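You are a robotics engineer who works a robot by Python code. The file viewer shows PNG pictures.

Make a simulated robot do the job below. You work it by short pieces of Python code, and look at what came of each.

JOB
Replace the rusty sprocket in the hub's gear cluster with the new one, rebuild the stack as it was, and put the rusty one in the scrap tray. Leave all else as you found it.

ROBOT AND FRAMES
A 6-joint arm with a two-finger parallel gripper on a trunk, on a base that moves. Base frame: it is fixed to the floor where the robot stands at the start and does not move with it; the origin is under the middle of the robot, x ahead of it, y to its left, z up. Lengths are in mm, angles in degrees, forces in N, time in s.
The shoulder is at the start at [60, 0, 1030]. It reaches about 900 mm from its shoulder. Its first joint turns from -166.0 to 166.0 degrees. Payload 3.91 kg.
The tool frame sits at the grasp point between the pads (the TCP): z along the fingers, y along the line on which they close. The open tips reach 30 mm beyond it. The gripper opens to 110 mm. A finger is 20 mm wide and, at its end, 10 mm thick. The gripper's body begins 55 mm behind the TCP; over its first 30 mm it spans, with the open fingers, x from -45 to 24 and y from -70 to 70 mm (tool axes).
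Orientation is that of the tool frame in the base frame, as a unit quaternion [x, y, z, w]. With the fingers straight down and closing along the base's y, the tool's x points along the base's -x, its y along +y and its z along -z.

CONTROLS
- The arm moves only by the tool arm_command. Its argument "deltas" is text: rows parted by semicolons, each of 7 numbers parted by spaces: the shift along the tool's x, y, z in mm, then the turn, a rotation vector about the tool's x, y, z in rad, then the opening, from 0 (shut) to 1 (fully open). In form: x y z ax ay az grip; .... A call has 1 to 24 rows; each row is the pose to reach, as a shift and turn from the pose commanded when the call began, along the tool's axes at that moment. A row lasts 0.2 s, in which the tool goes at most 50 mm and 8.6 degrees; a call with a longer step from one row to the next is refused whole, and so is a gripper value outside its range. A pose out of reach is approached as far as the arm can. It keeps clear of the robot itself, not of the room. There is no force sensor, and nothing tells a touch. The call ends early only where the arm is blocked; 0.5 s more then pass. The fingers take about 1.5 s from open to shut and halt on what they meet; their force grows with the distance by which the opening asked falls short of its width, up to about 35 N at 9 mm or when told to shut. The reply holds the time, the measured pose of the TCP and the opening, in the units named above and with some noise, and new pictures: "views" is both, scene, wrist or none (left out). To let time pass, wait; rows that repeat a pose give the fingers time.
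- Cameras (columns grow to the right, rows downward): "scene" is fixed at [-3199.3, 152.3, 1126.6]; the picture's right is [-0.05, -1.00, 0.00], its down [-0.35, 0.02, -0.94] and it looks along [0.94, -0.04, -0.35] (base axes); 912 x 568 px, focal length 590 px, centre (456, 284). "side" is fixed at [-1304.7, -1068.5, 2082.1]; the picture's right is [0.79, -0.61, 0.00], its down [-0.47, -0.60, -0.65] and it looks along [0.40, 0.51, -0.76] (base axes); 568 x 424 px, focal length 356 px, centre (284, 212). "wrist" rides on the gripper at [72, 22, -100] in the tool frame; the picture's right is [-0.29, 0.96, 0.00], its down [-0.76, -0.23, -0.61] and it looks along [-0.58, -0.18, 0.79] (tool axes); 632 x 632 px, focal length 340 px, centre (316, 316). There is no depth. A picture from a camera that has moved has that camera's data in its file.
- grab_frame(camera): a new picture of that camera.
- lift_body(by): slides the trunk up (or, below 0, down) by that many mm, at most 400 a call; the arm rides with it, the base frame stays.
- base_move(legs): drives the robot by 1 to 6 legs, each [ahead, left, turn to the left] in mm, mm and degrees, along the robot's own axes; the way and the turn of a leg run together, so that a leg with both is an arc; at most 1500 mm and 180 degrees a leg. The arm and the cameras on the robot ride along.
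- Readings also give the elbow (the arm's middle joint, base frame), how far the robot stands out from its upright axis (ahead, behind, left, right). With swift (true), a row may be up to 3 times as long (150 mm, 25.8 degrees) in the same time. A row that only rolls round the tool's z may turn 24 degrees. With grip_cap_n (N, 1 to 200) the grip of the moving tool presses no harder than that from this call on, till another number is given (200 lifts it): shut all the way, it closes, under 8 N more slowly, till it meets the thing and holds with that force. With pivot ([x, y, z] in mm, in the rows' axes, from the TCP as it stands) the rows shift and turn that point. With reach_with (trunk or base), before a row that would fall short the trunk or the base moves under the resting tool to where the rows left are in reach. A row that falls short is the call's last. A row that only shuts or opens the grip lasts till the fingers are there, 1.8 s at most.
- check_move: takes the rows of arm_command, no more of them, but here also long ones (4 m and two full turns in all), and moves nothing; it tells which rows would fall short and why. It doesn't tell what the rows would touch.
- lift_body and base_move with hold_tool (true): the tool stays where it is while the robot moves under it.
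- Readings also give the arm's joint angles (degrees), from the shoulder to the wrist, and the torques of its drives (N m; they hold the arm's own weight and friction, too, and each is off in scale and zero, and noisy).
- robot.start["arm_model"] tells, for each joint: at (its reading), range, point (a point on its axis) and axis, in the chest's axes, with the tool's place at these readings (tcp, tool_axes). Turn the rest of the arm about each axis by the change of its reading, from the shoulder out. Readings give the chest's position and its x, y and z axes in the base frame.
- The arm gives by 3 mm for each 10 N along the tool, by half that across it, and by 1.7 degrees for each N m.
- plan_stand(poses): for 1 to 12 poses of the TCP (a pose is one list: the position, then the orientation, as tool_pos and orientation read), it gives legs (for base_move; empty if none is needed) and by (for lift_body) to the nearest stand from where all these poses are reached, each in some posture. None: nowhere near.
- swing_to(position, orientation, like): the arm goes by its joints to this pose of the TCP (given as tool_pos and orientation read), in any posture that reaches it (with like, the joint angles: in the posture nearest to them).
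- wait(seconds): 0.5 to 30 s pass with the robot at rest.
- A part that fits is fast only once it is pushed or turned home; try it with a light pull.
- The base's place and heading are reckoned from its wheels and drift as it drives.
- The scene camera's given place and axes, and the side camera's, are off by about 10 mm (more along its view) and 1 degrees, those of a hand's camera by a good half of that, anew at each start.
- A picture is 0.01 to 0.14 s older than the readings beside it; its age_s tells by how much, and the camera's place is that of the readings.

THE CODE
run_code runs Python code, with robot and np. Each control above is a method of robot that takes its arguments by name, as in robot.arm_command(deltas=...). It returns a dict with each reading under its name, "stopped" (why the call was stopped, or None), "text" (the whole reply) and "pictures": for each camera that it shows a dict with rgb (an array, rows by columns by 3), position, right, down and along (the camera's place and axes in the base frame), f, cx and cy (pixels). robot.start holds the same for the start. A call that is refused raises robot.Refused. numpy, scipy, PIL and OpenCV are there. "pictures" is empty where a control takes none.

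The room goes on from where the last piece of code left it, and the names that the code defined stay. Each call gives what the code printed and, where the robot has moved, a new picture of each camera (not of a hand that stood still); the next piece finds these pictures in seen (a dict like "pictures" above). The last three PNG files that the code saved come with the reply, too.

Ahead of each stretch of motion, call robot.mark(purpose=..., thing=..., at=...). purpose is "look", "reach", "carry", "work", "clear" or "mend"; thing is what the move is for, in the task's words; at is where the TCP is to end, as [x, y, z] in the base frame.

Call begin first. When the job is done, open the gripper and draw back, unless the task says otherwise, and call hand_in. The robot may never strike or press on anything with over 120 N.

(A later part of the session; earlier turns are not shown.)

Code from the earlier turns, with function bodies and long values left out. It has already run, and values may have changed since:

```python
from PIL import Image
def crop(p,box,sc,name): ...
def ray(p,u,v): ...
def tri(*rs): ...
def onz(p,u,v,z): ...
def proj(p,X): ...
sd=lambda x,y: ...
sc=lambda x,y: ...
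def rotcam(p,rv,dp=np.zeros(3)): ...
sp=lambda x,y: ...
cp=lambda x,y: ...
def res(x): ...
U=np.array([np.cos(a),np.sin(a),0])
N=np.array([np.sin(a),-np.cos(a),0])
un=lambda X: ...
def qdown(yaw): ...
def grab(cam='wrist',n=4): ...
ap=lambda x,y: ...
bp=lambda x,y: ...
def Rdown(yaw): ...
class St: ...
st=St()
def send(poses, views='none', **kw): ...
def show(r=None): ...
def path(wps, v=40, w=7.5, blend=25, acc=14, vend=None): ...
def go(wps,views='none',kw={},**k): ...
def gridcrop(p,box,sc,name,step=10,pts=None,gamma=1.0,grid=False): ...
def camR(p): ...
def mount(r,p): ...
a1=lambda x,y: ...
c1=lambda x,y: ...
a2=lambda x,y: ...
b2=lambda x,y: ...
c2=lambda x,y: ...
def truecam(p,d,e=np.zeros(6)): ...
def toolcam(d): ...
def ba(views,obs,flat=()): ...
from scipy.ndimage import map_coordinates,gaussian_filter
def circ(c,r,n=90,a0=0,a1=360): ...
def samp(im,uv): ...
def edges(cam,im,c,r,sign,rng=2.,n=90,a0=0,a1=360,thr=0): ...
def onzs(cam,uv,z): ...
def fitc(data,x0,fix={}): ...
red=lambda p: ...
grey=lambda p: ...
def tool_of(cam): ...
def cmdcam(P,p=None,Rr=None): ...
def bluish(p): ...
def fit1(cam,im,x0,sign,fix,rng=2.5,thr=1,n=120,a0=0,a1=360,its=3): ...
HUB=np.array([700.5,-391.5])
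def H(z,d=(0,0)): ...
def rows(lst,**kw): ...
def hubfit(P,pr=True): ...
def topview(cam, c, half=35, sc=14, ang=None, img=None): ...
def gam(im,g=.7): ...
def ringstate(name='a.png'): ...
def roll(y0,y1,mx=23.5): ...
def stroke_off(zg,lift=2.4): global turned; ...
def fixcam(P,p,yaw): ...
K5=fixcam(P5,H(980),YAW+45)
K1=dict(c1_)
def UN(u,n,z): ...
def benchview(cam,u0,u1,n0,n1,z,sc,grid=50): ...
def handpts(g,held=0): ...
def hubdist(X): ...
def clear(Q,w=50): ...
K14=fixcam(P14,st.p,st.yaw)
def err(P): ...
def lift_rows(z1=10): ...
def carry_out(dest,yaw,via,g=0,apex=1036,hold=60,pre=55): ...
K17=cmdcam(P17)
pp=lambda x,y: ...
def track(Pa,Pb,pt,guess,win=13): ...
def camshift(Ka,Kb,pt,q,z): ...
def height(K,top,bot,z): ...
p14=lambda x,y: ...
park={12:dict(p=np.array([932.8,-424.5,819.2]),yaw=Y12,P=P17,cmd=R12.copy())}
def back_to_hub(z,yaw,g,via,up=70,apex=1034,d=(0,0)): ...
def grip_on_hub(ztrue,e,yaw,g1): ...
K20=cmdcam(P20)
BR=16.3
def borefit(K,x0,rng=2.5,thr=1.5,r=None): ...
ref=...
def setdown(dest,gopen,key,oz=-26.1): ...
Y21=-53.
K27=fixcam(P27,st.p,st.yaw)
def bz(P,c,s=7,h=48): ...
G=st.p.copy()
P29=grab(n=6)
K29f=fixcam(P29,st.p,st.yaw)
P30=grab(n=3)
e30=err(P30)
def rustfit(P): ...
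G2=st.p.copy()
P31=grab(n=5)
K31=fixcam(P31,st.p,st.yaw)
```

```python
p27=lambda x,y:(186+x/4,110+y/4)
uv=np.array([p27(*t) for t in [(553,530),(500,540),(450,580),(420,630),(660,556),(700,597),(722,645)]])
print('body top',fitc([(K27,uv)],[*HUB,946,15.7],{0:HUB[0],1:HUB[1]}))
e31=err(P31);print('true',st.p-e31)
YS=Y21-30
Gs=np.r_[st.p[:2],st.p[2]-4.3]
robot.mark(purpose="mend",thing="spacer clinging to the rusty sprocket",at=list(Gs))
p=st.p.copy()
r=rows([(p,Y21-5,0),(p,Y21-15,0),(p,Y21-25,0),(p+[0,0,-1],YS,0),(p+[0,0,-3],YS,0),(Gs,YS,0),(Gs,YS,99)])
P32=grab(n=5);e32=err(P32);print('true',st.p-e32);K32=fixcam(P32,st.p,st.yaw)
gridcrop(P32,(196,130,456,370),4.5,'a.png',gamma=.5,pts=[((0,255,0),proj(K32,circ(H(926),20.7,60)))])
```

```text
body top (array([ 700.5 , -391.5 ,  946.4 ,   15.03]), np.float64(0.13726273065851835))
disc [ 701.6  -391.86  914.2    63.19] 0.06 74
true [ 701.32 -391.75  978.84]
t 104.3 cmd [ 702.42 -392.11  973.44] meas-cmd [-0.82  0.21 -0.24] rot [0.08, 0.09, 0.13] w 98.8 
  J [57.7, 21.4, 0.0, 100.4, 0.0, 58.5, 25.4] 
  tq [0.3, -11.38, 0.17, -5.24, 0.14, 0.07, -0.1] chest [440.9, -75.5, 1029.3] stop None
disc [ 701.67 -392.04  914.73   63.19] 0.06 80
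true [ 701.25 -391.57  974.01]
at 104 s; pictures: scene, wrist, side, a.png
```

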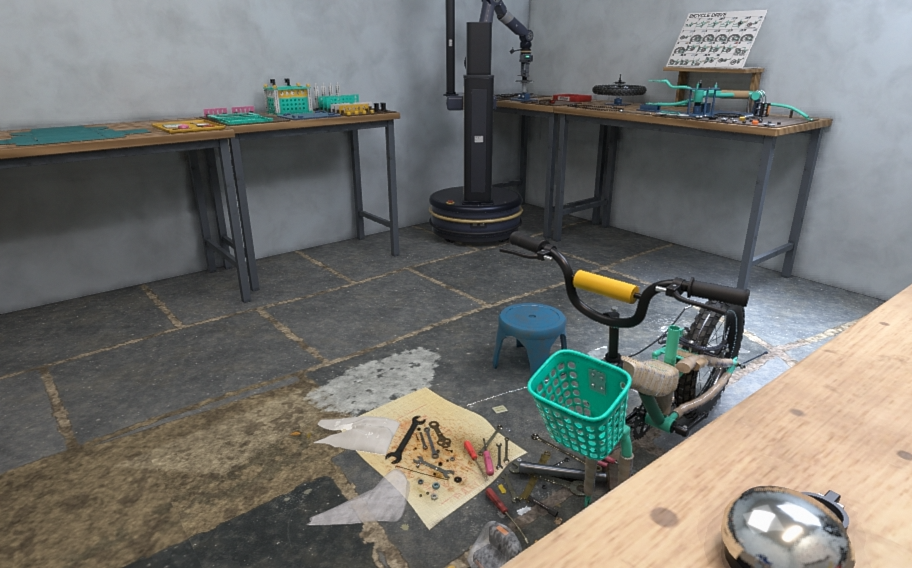

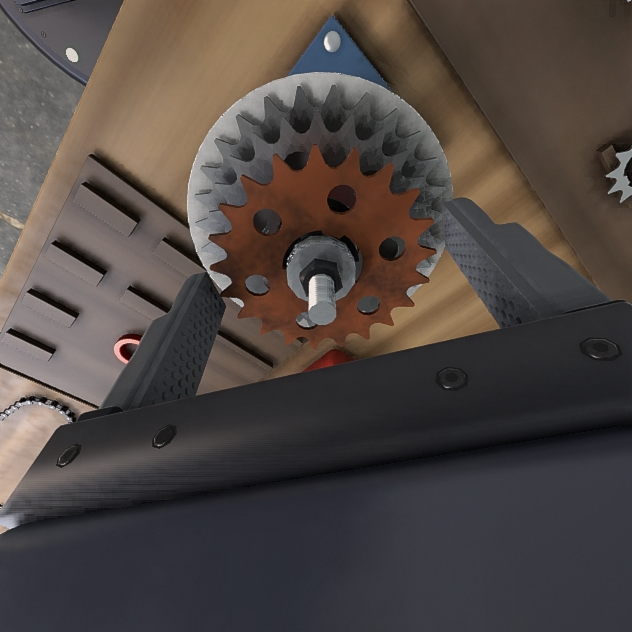

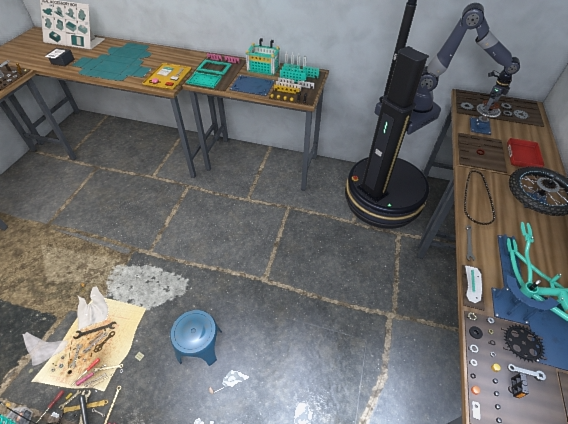

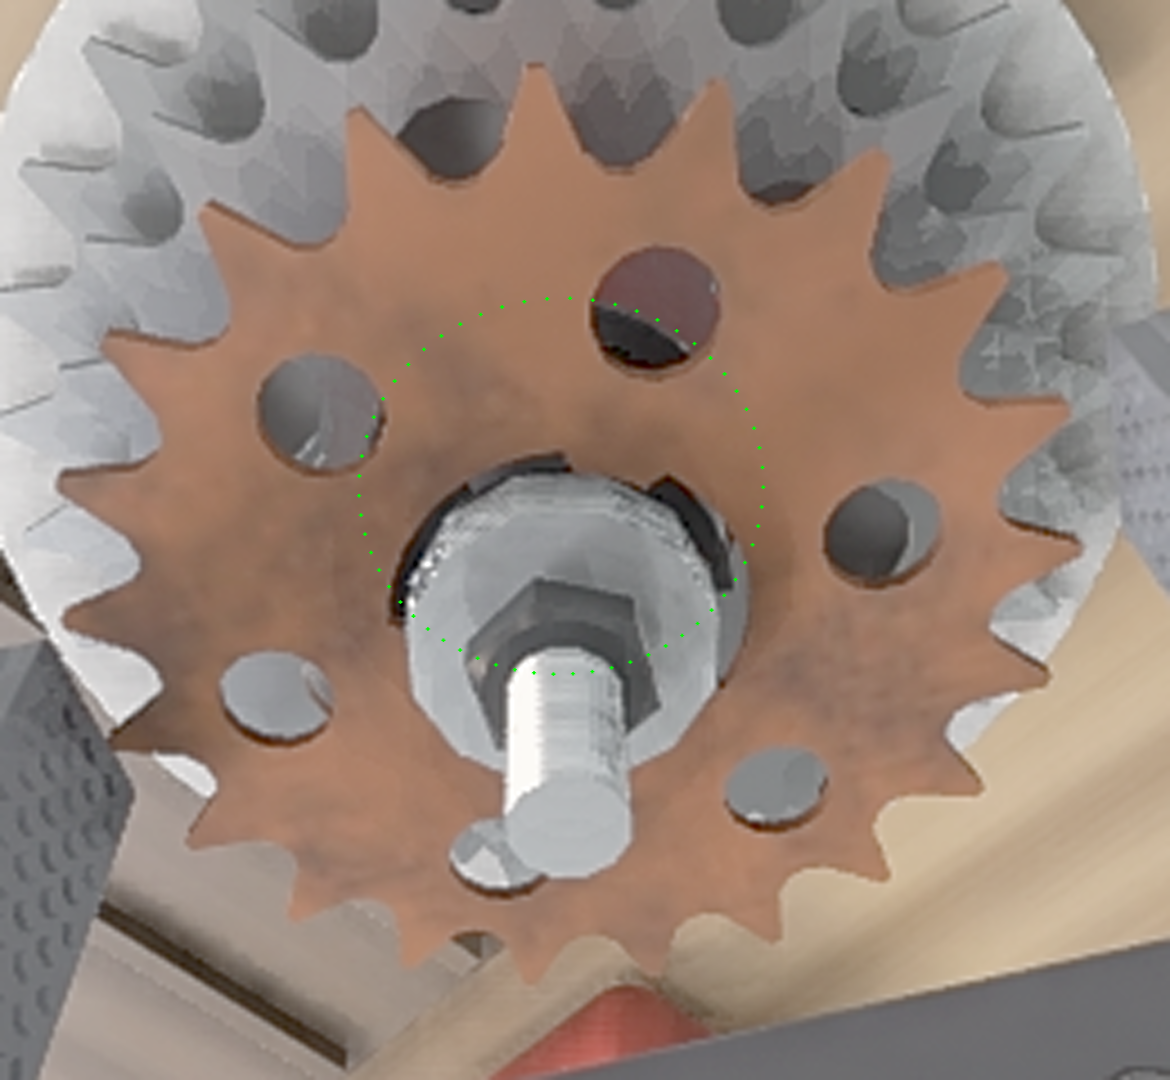

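```python
Image.fromarray(np.hstack([benchview(k,0,240,830,1070,838,2.6,grid=20) for k in (K1,K14,K5)])).save('a.png')
```

```text
at 104 s; pictures: a.png
```

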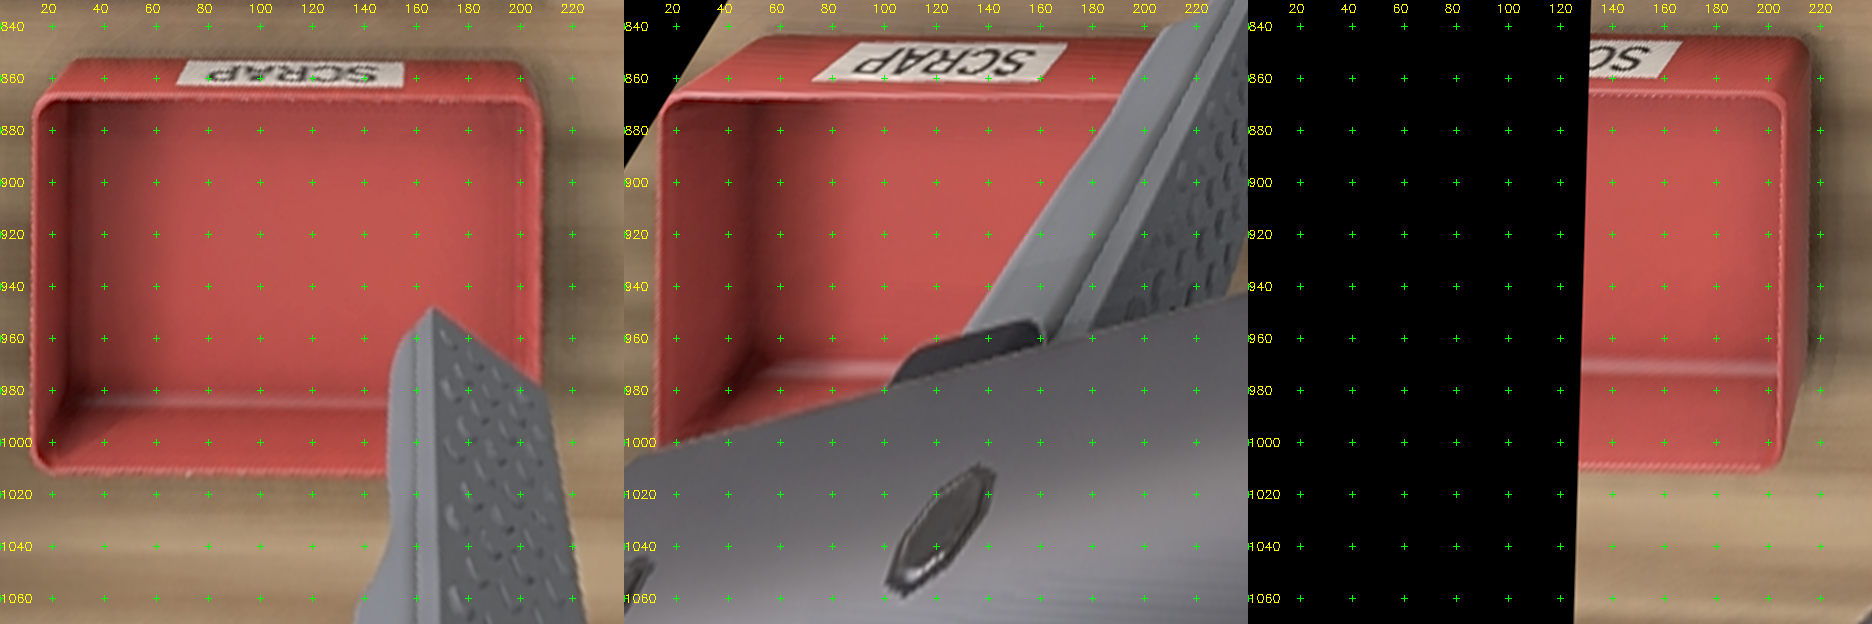

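```python
robot.mark(purpose="reach",thing="rusty sprocket",at=list(st.p+[0,0,1]))
p=st.p+[-.4,0,1.0]
r=rows([(p,YS,97),(p,YS,0)])
assert 87<r['width']<92
TR=UN(116,937,835)
robot.mark(purpose="carry",thing="rusty sprocket to the scrap tray",at=list(TR))
r=carry_out(TR,-62,UN(170,885,1010),hold=92,pre=70)
P33=grab(n=4);K33=cmdcam(P33)
gridcrop(P33,(196,130,456,370),4.5,'a.png',gamma=.6)
Image.fromarray(np.hstack([benchview(k,450,580,920,1050,814,4.5,grid=20) for k in (K17,K20,park[14]['K'])])).save('b.png')
```

```text
t 105.5 cmd [ 702.02 -392.11  974.44] meas-cmd [ 0.08  0.01 -0.54] rot [0.24, 0.1, 0.22] w 89.6 
  J [57.8, 21.4, 0.0, 100.2, 0.0, 58.7, 25.2] 
  tq [0.25, -11.17, 0.07, -5.4, 0.07, 0.07, -0.04] chest [440.9, -75.5, 1029.3] stop None
15 clear [108  61 349]
t 109.5 cmd [ 657.2  -677.87  835.  ] meas-cmd [-1.2   0.67  1.  ] rot [0.31, 0.08, -0.01] w 89.6 
  J [75.6, 67.0, 0.0, 46.1, 0.0, 67.1, -13.6] 
  tq [0.05, -24.27, 0.27, -5.93, 0.08, 0.25, -0.03] chest [441.3, -78.3, 1030.7] stop None
at 110 s; pictures: scene, wrist, side, a.png, b.png
```

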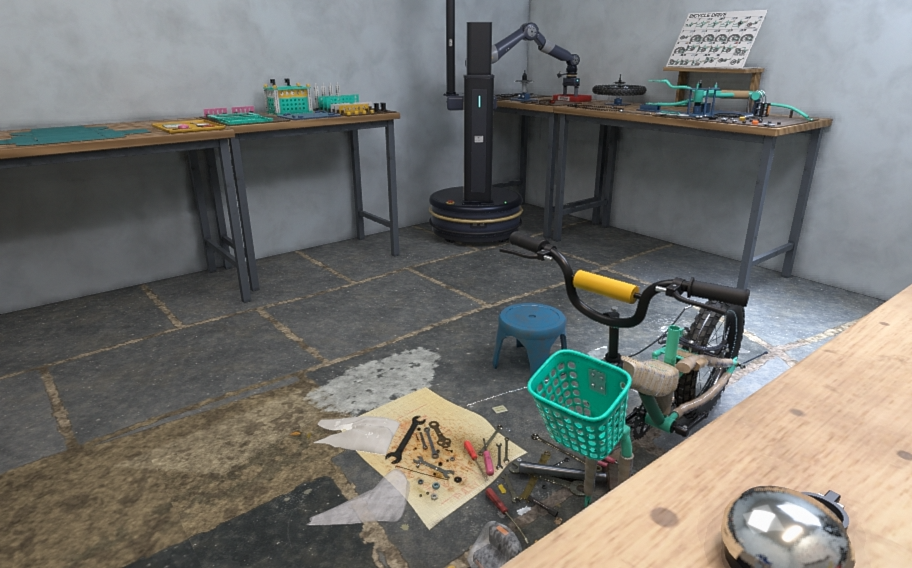

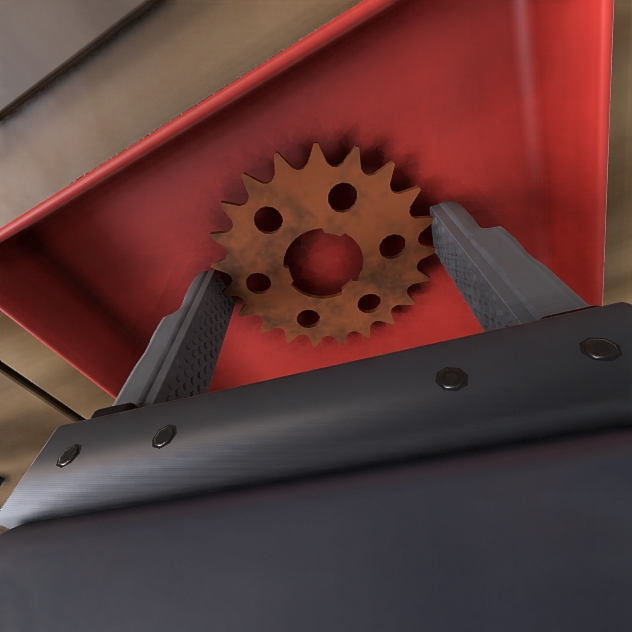

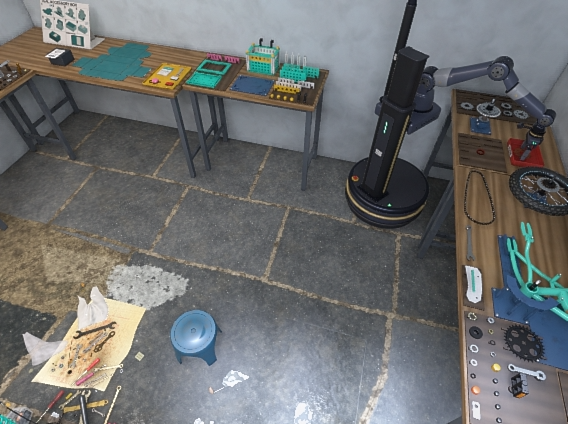

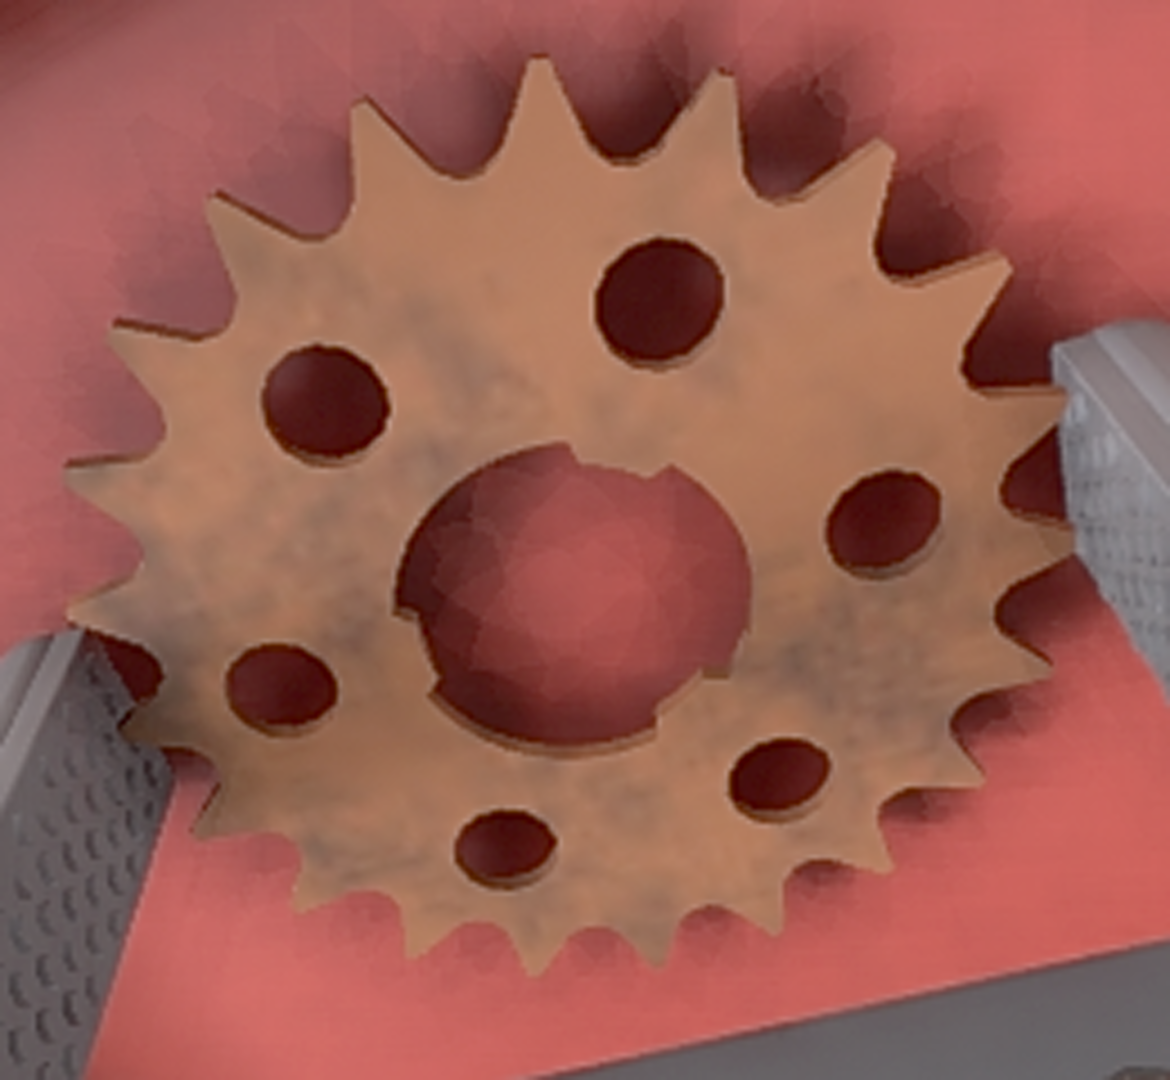

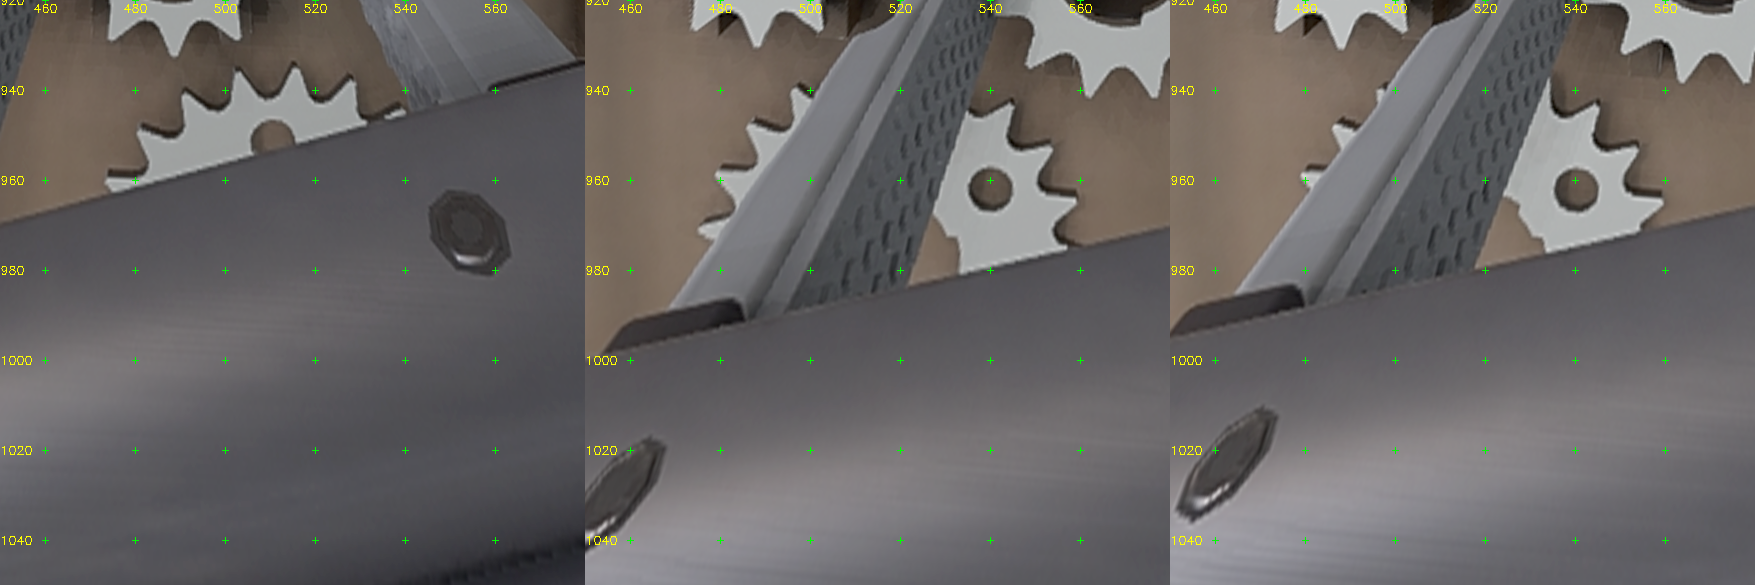

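```python
def bv2px(K,u,n,z=814): return proj(K,UN(u,n,z))
t17=[bv2px(K17,450+x/4.5,920+y/4.5) for x,y in [(106,185),(138,135),(183,95),(237,71),(296,68),(354,85)]]
t20=[bv2px(K20,450+(x-585)/4.5,920+y/4.5) for x,y in [(698,231),(716,176),(747,126),(793,91),(1011,107),(1053,150),(1078,203)]]
for K,t in ((K17,t17),(K20,t20)):
    f_,e_=fitc([(K,np.array(t))],[*UN(512,988,808),45.5],{3:45.5});print(un(f_[:3]),e_)
    for z in (807,808.3,810):
        f_,e_=fitc([(K,np.array(t))],[*UN(512,988,808),45.5],{3:45.5,2:z});X=onzs(K,np.array(t),z)-f_[:3]
        h=onz(K,*(bv2px(K17,450+272/4.5,920+141/4.5) if K is K17 else bv2px(K20,450+(991-585)/4.5,920+190/4.5)),z)-f_[:3]
        print('  ',un(f_[:3]),round(e_,2),np.degrees(np.arctan2(X[:,1],X[:,0]))-37.06,'hole',np.degrees(np.arctan2(h[1],h[0]))-37.06,np.linalg.norm(h))
```

```text
[514.66 992.36 799.95] 0.17295809423882247
   [514.53 986.41 807.  ] 0.19 [-203.26  139.05  121.16  103.75   86.32   68.22] hole 95.49092287444793 28.39969772717999
   [514.51 985.32 808.3 ] 0.2 [-203.66  138.83  121.14  103.92   86.68   68.75] hole 95.91920239289118 28.59450210612563
   [514.46 983.9  810.  ] 0.25 [-204.2   138.52  121.1   104.14   87.14   69.43] hole 96.4428559096348 28.85371311131591
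[515.44 984.58 807.64] 0.09367615124785544
   [515.17 984.94 807.  ] 0.17 [-188.1  -205.22  137.4   120.36   51.63   33.82   16.52] hole 34.41991418034068 28.357767699599062
   [515.7  984.21 808.3 ] 0.16 [-188.92 -205.98  136.8   119.94   52.15   34.51   17.32] hole 35.52017715289202 28.46541201409565
   [516.31 983.16 810.  ] 0.25 [-189.93 -206.93  136.01  119.35   52.67   35.25   18.24] hole 36.68675214128987 28.643907147791793
at 110 s; pictures: none, as the robot has not moved
```

```python
b,e_,uv=None,None,None
TR2=UN(116,937,833.4)
r=rows([(TR2,-62,0),(TR2,-62,101)])
P34=grab(n=2);gridcrop(P34,(176,110,476,390),3,'c.png',gamma=.7)
YN=-78.;NEW=UN(515,985,807.6)
robot.mark(purpose="reach",thing="new sprocket",at=list(NEW+[0,0,42]))
wp=[(TR2+[0,0,85],-62,101),(UN(480,980,915),YN,101),(NEW+[0,0,42],YN,101)]
k=dict(blend=[30,45],w=8.3,acc=12);Q=path(wp,**k);print(len(Q),np.min(clear(Q,101),0));print(np.array([un(q[:3]) for q in Q[:5]]))
r=go(wp,**k)
P35=grab(n=5);K35=cmdcam(P35)
b,e_,uv=borefit(K35,NEW,3);print(un(b),e_,len(uv))
gridcrop(P35,(186,110,466,370),4,'a.png',gamma=.6,pts=[((0,255,0),uv)])
```

```text
t 110.2 cmd [ 657.2  -677.87  833.4 ] meas-cmd [-0.7   0.97  0.4 ] rot [0.0, 0.0, 0.15] w 100.9 
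  J [75.5, 67.0, 0.0, 46.4, 0.0, 66.6, -13.5] 
  tq [0.55, -22.53, -0.07, -6.21, 0.15, 0.27, -0.1] chest [441.3, -78.2, 1030.7] stop None
16 [ 97 137 102]
[[116.   937.   841.66]
 [116.   937.   861.74]
 [116.34 937.04 893.6 ]
 [141.9  940.06 917.9 ]
 [180.97 944.68 917.79]]
t 114.5 cmd [1004.55 -475.74  849.6 ] meas-cmd [-0.95  0.84 -0.5 ] rot [-0.02, 0.16, 0.18] w 100.9 
  J [38.5, 69.5, 0.0, 38.4, -0.1, 72.2, 39.6] 
  tq [0.57, -24.63, 0.16, -6.09, 0.14, 0.12, -0.09] chest [441.7, -77.8, 1031.1] stop None
[514.45 987.24 808.77] 0.05852388635702965 133
at 115 s; pictures: scene, wrist, side, c.png, a.png
```

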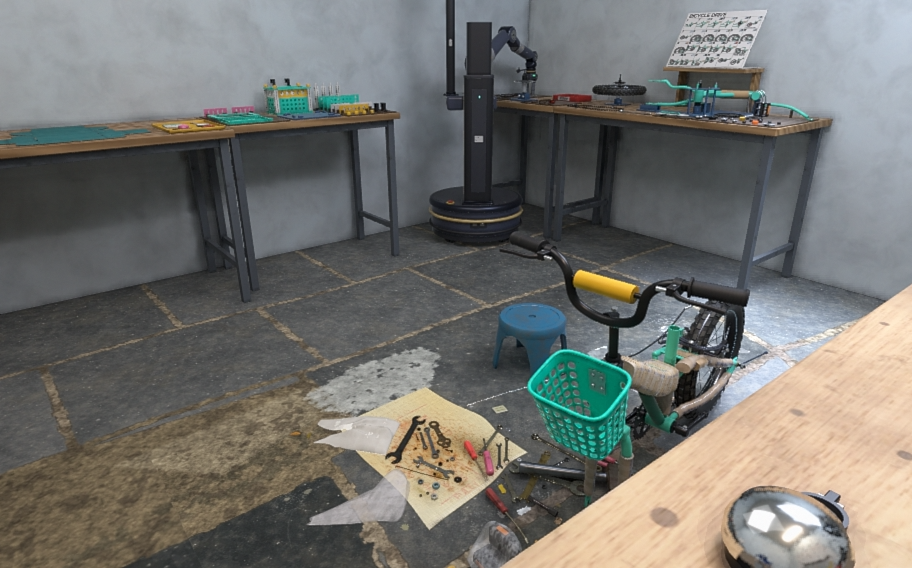

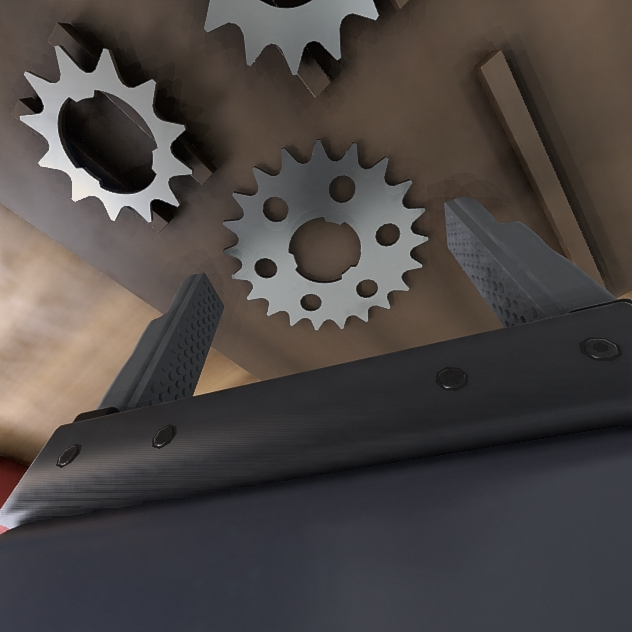

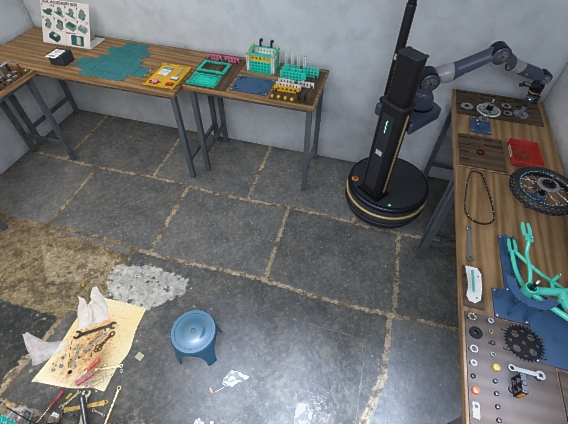

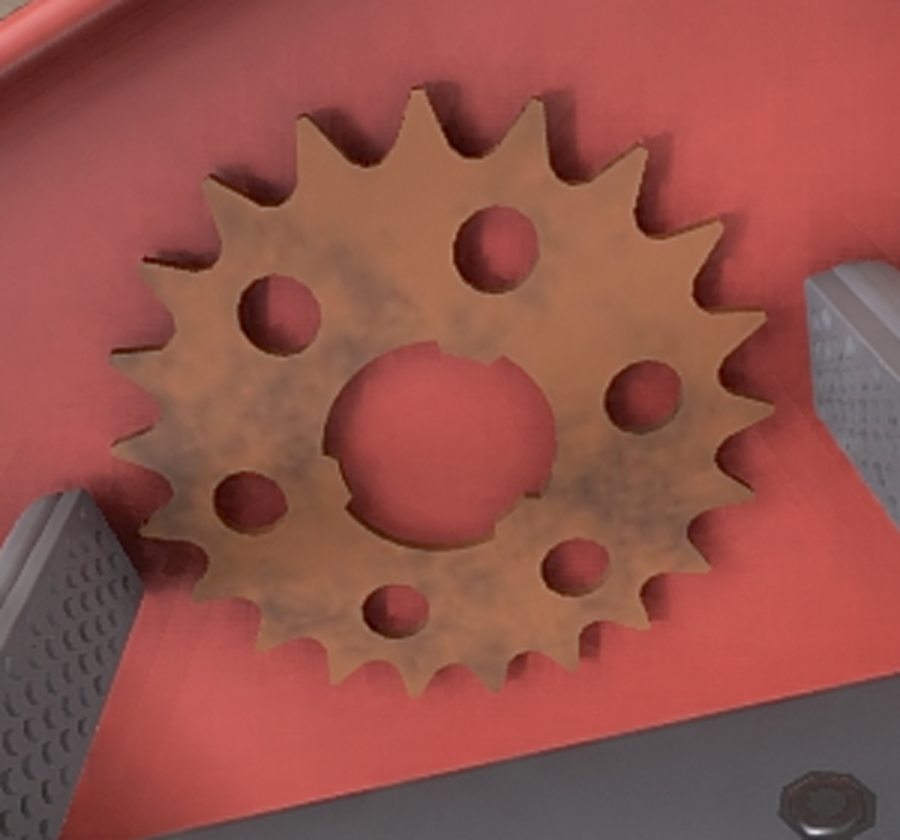

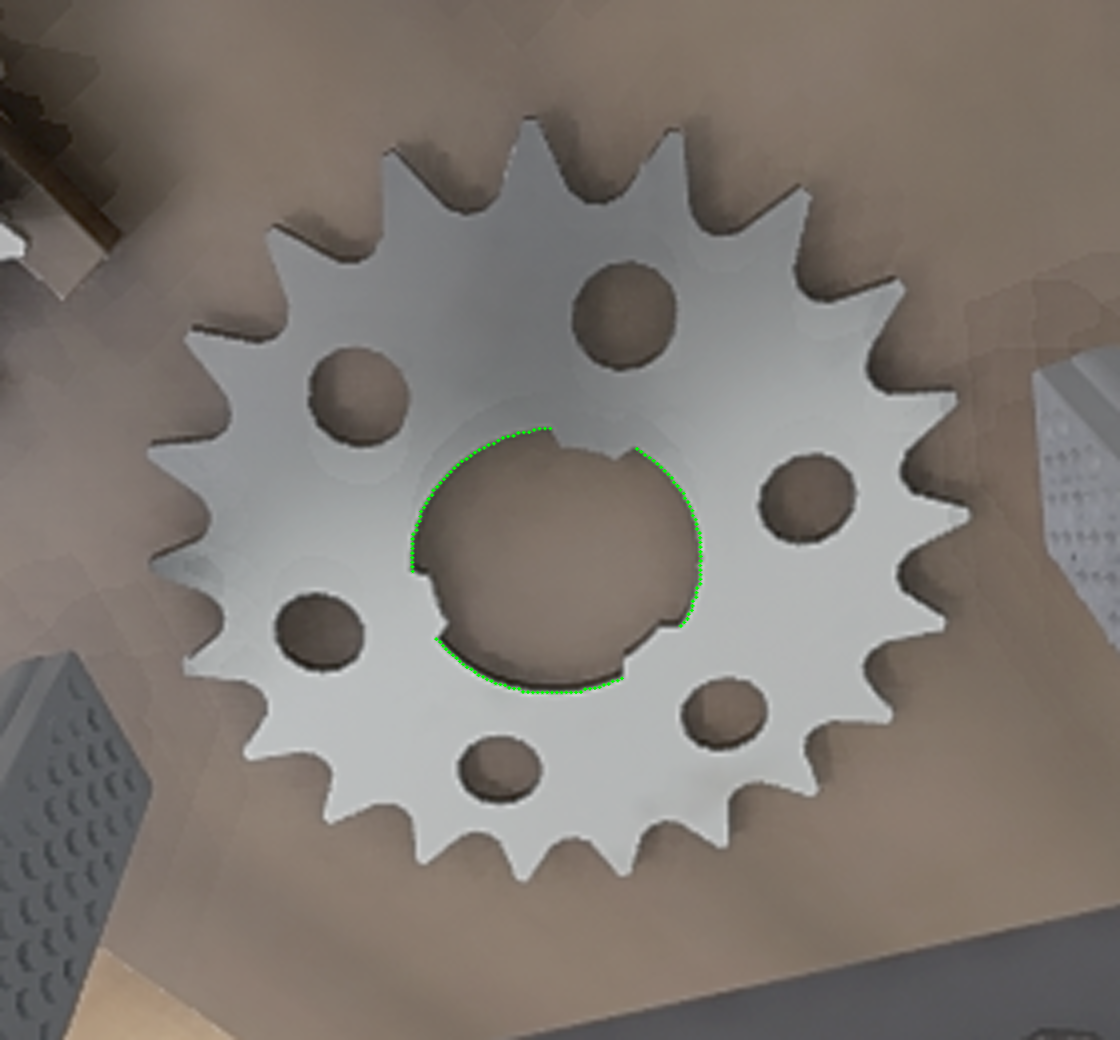

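```python
def tabs(K,c,im=None,r=15.35,ref_yaw=None):
    im=grey(K) if im is None else im
    th=np.arange(0,360,.25);X=c+r*np.c_[np.cos(np.radians(th)),np.sin(np.radians(th)),0*th]
    v=gaussian_filter(samp(im,proj(K,X)),3,mode='wrap');g=np.gradient(np.r_[v[-1],v,v[0]])[1:-1]
    best=max(range(480),key=lambda i:sum(g[(i+480*k-66)%1440]-g[(i+480*k+66)%1440] for k in range(3)))
    out=[]
    for k in range(3):
        e_=[]
        for s_,o_ in((1,-66),(-1,66)):
            idx=np.arange(best+480*k+o_-24,best+480*k+o_+25);w_=np.clip(s_*g[idx%1440],0,None)**3;e_.append((idx*w_).sum()/w_.sum()*.25)
        out.append(((e_[0]+e_[1])/2-37.06,e_[1]-e_[0]))
    out=np.array(out);an=np.mean(out[:,0]-[0,120,240])
    return (an-60+60)%120,out   # bench angle of the first tab (the hub's grooves are near 60)
def holes(K,c,an,im=None):
    im=grey(K) if im is None else im;ps=[]
    for k in range(6):
        a_=np.radians(an+37.06+60*k);f_,e_,uv=fit1(K,im,[*(c+28.3*np.array([np.cos(a_),np.sin(a_),0])),5.0],1,{2:c[2]},1.5,1,n=40);ps.append(f_)
    ps=np.array(ps);m=ps[:,:3].mean(0);d=ps[:,:3]-m
    return m,np.linalg.norm(d,axis=1),np.mean((np.degrees(np.arctan2(d[:,1],d[:,0]))-37.06-60*np.arange(6)-an+180)%360-180)+an
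an,o=tabs(K35,b);print('new',an,o.tolist());print(holes(K35,b,an),b)
gim=lambda P:P['rgb'][...,1].astype(float)
f_,e_,uv=fit1(K33,gim(P33),[*(TR+[0,0,-25.3]),BR],1,{3:BR},2,1,n=180);c33=f_[:3];print('rusty in hand',c33-TR,e_)
an_,o=tabs(K33,c33,gim(P33));print(an_,o.tolist(),holes(K33,c33,an_,gim(P33)))
for k in (12,14,16,18):
    K=ref[k]['Khand'];c=tool_of(K)[0]+ref[k]['o'];an_,o=tabs(K,c);ref[k]['an']=an_;print(k,round(an_,2),np.round(o,1).tolist(),ref[k]['T'][:2]+ref[k]['o'][:2]-HUB)
print('12T parked',un(borefit(K35,park[12]['p'],3)[0]))
```

```text
new 34.5504950003328 [[34.52681655124982, 28.672999840688888], [154.73643764208492, 28.912489406531762], [274.38823080766366, 28.353793293368255]]
(array([1005.46, -477.88,  808.77]), array([28.41, 28.43, 28.38, 28.44, 28.46, 28.43]), np.float64(34.5402542624989)) [1005.46 -477.86  808.77]
rusty in hand [  0.12  -0.43 -25.62] 0.13609837199326158
50.65791115653611 [[50.394130248569894, 29.089526329667322], [170.64922124395855, 29.1674187400709], [290.9303819770799, 29.001246896792793]] (array([ 657.16, -678.26,  809.38]), array([28.52, 28.41, 28.7 , 28.5 , 28.33, 28.51]), np.float64(50.87384312291434))
12 59.99 [[59.9, 29.2], [179.8, 29.8], [300.2, 29.2]] [-0.25 -0.33]
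14 59.45 [[59.5, 29.2], [179.7, 29.1], [299.1, 28.9]] [0.34 0.35]
16 59.37 [[59.5, 29.1], [179.4, 29.2], [299.2, 29.6]] [-0.11  0.24]
18 58.74 [[58.7, 28.9], [178.6, 29.4], [298.9, 29.1]] [-0.46 -0.26]
12T parked [489.14 903.23 818.08]
at 115 s; pictures: none, as the robot has not moved
```

```python
YN=-78.4
G=np.r_[b[:2]+.25*np.array([np.cos(np.radians(YN+90)),np.sin(np.radians(YN+90))])*-1,835.7]
robot.mark(purpose="reach",thing="new sprocket",at=list(G))
r=rows([(np.r_[G[:2],844],YN,100),(G+[0,0,3],YN,99),(G,YN,98),(G,YN,0)])
P36=grab(n=5);K36=cmdcam(P36)
bb,e_,uv=borefit(K36,st.p+[0,0,-28],2.5);an,o=tabs(K36,bb);print('in hand',bb-st.p,e_,an,holes(K36,bb,an))
gridcrop(P36,(196,130,456,370),4.5,'a.png',gamma=.6)
```

```text
t 116.3 cmd [1005.22 -477.91  835.7 ] meas-cmd [-0.72  1.01 -0.3 ] rot [0.14, 0.18, 0.17] w 89.8 
  J [38.6, 70.9, 0.0, 37.7, 0.0, 71.4, 39.7] 
  tq [0.58, -23.37, 0.06, -5.5, 0.14, 0.08, -0.03] chest [441.6, -77.7, 1031.1] stop None
in hand [  0.24  -0.21 -28.43] 0.0514567015602978 34.611429443086735 (array([1005.44, -478.13,  807.27]), array([28.41, 28.44, 28.41, 28.45, 28.45, 28.38]), np.float64(34.54698175633616))
at 116 s; pictures: scene, wrist, side, a.png
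```

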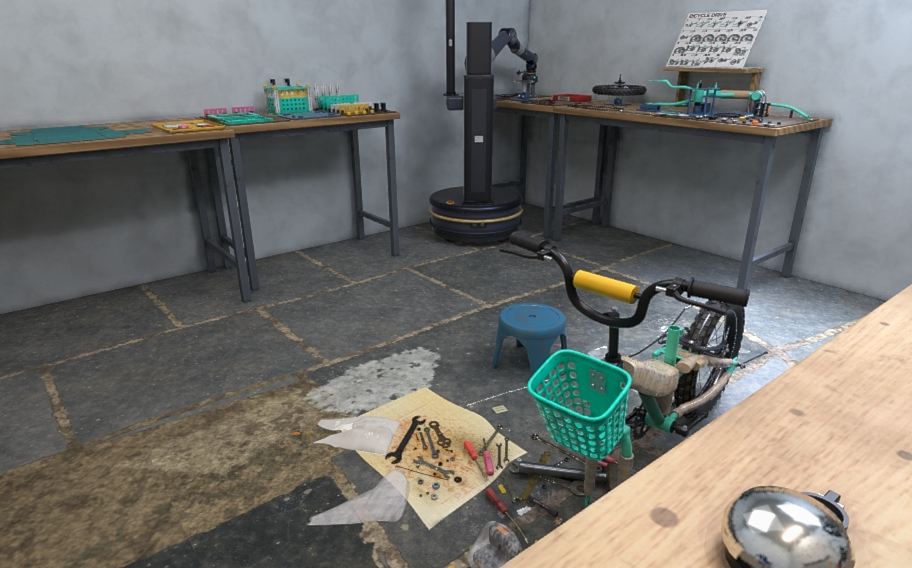

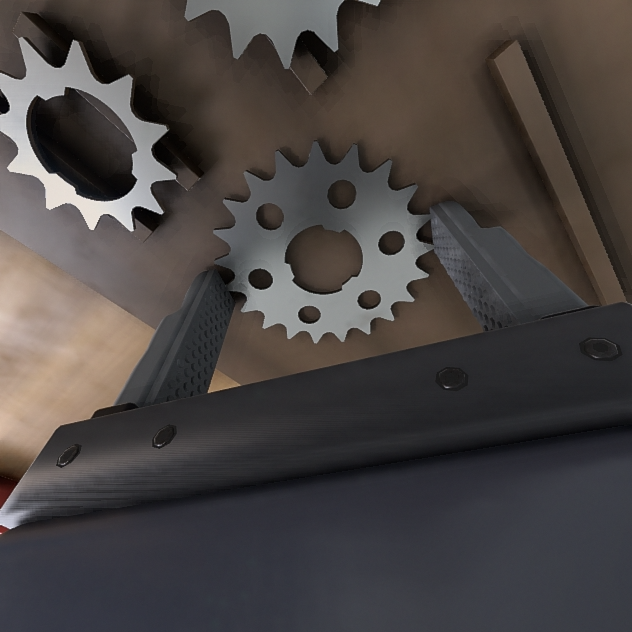

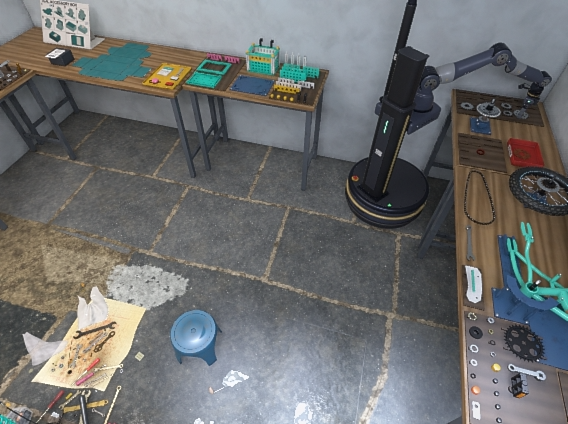

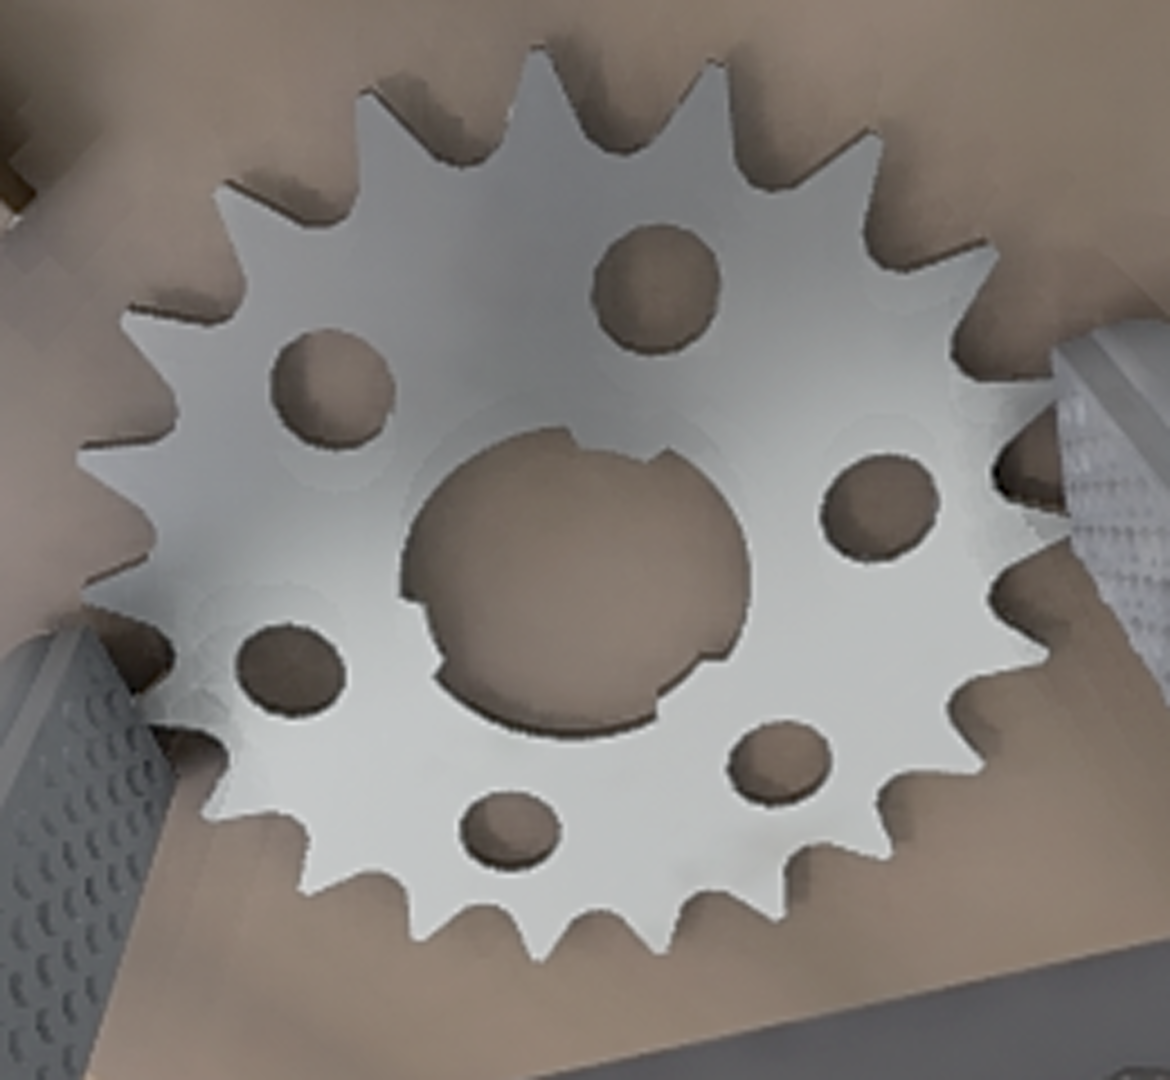

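```python
robot.mark(purpose="carry",thing="new sprocket to the hub",at=list(H(988)))
p=st.p.copy()
r=rows([(p+[0,0,dz],YN,0) for dz in (3,9,14)])
P37=grab(n=4);K37=cmdcam(P37)
bb,e_,uv=borefit(K37,st.p+[0,0,-28.4],2.5);an,o=tabs(K37,bb);hh=holes(K37,bb,an);print('in hand',bb-st.p,e_,an,hh)
assert abs(bb[2]-st.p[2]+28.4)<.8 and r['width']>88.5 and np.ptp(hh[1])<.4
def to_tool(v,yaw): return Rdown(yaw).inv().apply(v)
hold=dict(o=to_tool(bb-st.p,st.yaw),an=an-st.yaw)
GROOVE=59.5
def carry_in(z,yaw,via,d=(0,0),up=60,apex=1040,w=92):
    p=st.p.copy()
    wp=[(p+[0,0,up],st.yaw,0),(via,(st.yaw+yaw)/2,0),(H(apex,d),yaw,0),(H(z,d),yaw,0)]
    k=dict(blend=[30,70,13],w=8.3,acc=9,v=36)
    Q=path(wp,**k);print(len(Q),'clear',np.min(clear(Q[:-3],w),0));print(np.array([q[:3]-H(0) for q in Q[-6:]]))
    return go(wp,**k)
r=carry_in(988,GROOVE-hold['an'],UN(440,885,1025),d=(.5,-.4))
P38=grab(n=4);e38=err(P38);K38=cmdcam(P38)
c=st.p+st.R.apply(hold['o']);hh=holes(K38,c,hold['an']+st.yaw);print('holes',hh[0]-c,hh[1],hh[2])
print('part minus hub',c[:2]-e38[:2]-HUB,'z',c[2]-e38[2])
K38f=fixcam(P38,st.p,st.yaw)
gridcrop(P38,(226,160,426,360),5.5,'a.png',gamma=.6,pts=[((0,255,0),proj(K38f,circ(H(981.4),5,24))),((255,255,0),proj(K38f,circ(H(954),14,48)))])
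```

```text
t 117.4 cmd [1005.22 -477.91  849.7 ] meas-cmd [0.38 0.71 0.7 ] rot [0.06, 0.25, 0.17] w 89.8 
  J [38.6, 70.0, 0.0, 37.3, 0.0, 72.9, 39.7] 
  tq [0.59, -25.16, 0.24, -6.38, 0.15, 0.08, -0.1] chest [441.8, -77.8, 1031.1] stop None
in hand [  0.23  -0.32 -28.57] 0.04992216416757955 34.73801992048845 (array([1005.42, -478.22,  821.13]), array([28.47, 28.55, 28.45, 28.5 , 28.53, 28.43]), np.float64(34.529593903684344))
17 clear [100  36 102]
[[  56.2   -15.35 1035.45]
 [  22.67   -6.35 1038.19]
 [   0.51   -0.4  1027.17]
 [   0.5    -0.4  1005.41]
 [   0.5    -0.4   992.35]
 [   0.5    -0.4   988.  ]]
t 121.8 cmd [ 701.  -391.9  988. ] meas-cmd [-0.9 -0.9  0. ] rot [0.31, -0.16, 0.25] w 89.8 
  J [58.1, 19.8, 0.0, 99.4, 0.3, 61.0, -4.8] 
  tq [-0.25, -11.04, 0.05, -6.15, 0.09, 0.19, -0.01] chest [441.3, -76.9, 1030.5] stop None
disc [ 702.37 -391.49  914.49   63.19] 0.08 80
holes [-0.05  0.1   0.  ] [28.71 28.59 28.4  28.63 28.5  28.37] 59.24532502359457
part minus hub [-1.03 -0.6 ] z 960.2448166281391
at 122 s; pictures: scene, wrist, side, a.png
```

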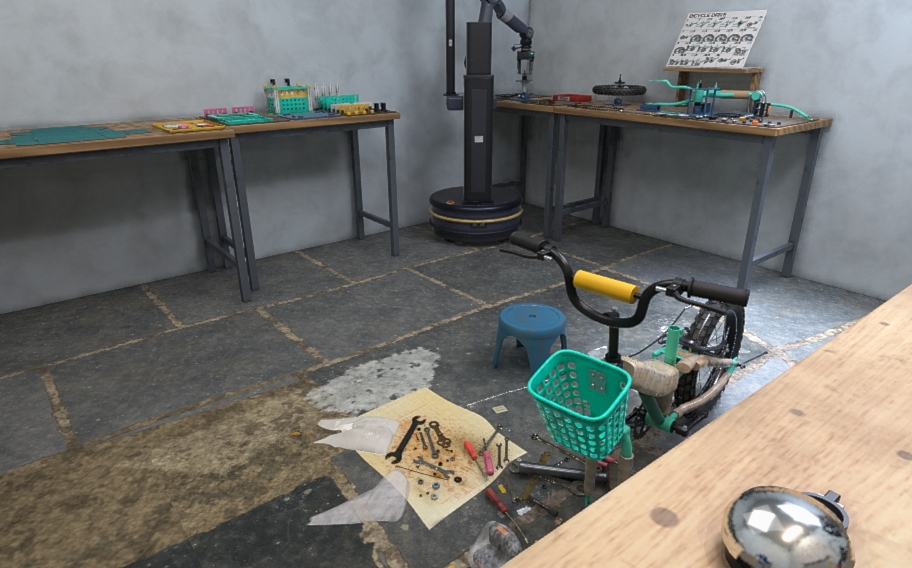

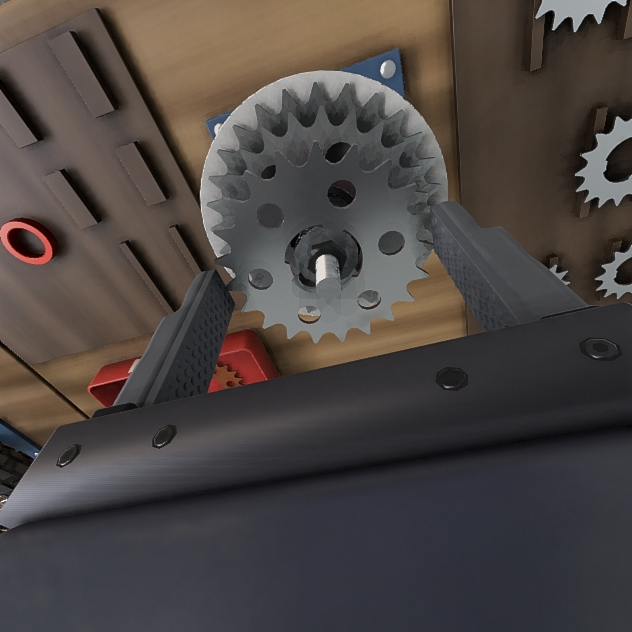

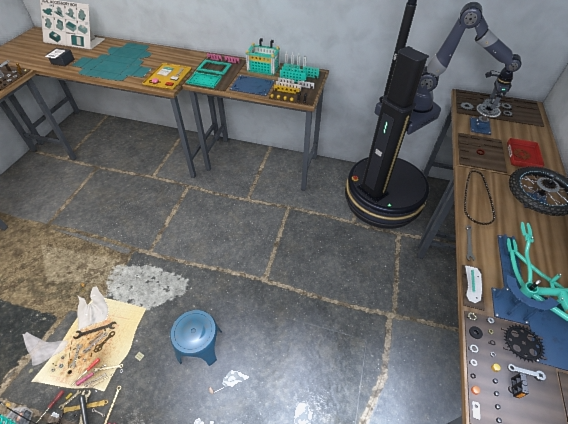

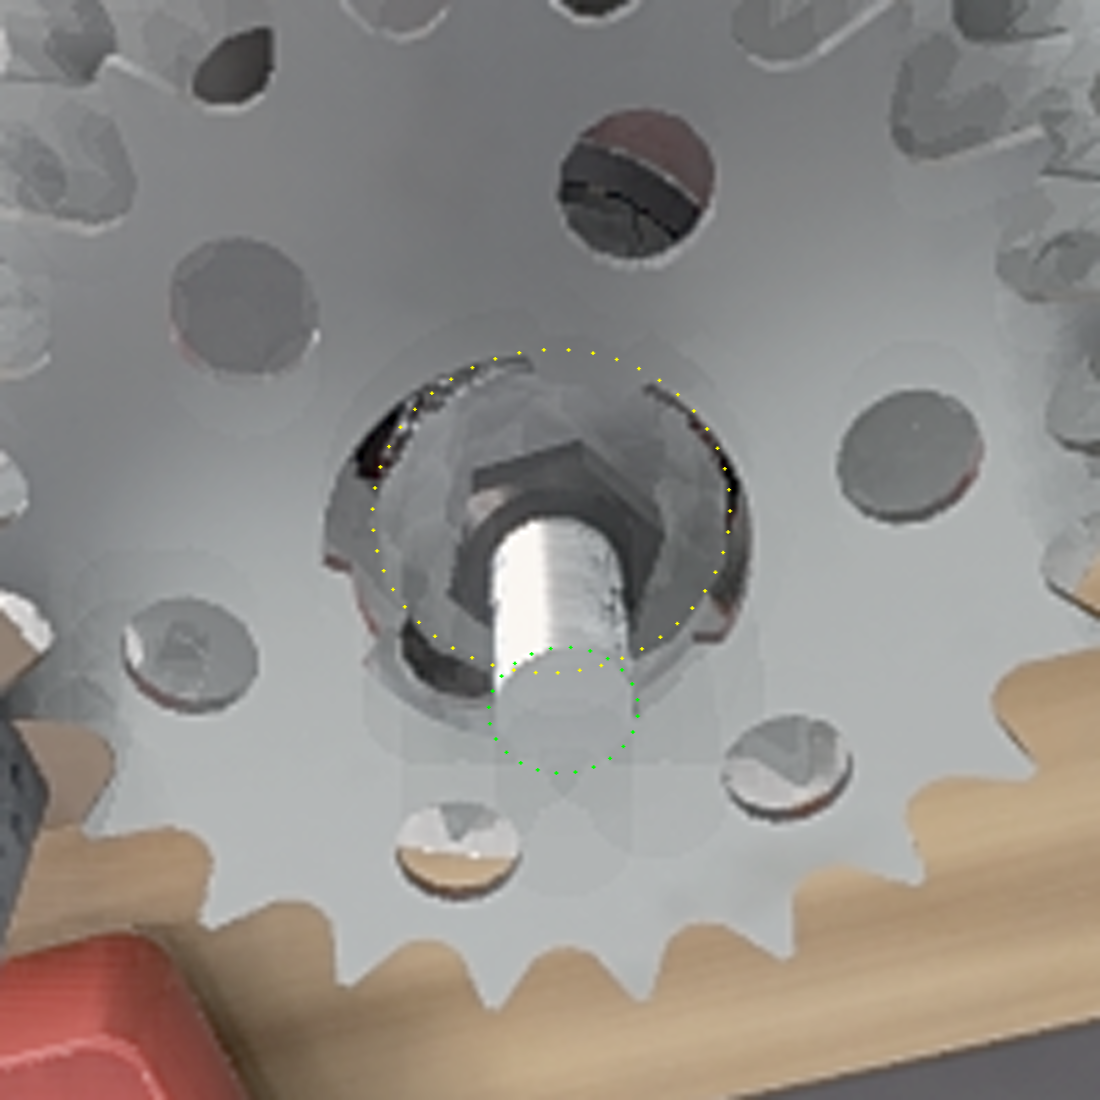

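```python
def state(name='a.png',hl=False):
    P=grab(n=4);e=err(P);K=cmdcam(P);c=st.p+st.R.apply(hold['o'])
    if hl:
        hh=holes(K,c,hold['an']+st.yaw);print('holes',hh[0]-c,hh[1],round(hh[2],2))
    print('part minus hub',c[:2]-e[:2]-HUB,'top z %.2f'%(c[2]-e[2]),'e',e)
    gridcrop(P,(216,150,436,370),5,name,gamma=.6);return P,e,c[:2]-e[:2]-HUB,c[2]-e[2]
p=st.p+[1.03,.6,0];yw=st.yaw
r=rows([(p+[0,0,-dz],yw,0) for dz in (1,2.5,5,7.5)])
P39,e39,d39,z39=state(hl=True)
```

```text
t 122.9 cmd [ 702.03 -391.3   980.5 ] meas-cmd [-1.23 -0.2  -0.7 ] rot [0.26, -0.26, 0.25] w 89.9 
  J [57.9, 20.5, 0.0, 100.0, 0.3, 59.6, -4.5] 
  tq [0.53, -11.19, 0.16, -6.06, 0.2, 0.27, -0.11] chest [441.3, -77.0, 1030.5] stop None
disc [ 701.82 -391.88  914.73   63.19] 0.11 81
holes [-0.08  0.06  0.  ] [28.68 28.58 28.45 28.69 28.53 28.4 ] 59.27
part minus hub [0.55 0.38] top z 952.50 e [ 1.32 -0.38 -0.57]
at 123 s; pictures: scene, wrist, side, a.png
```

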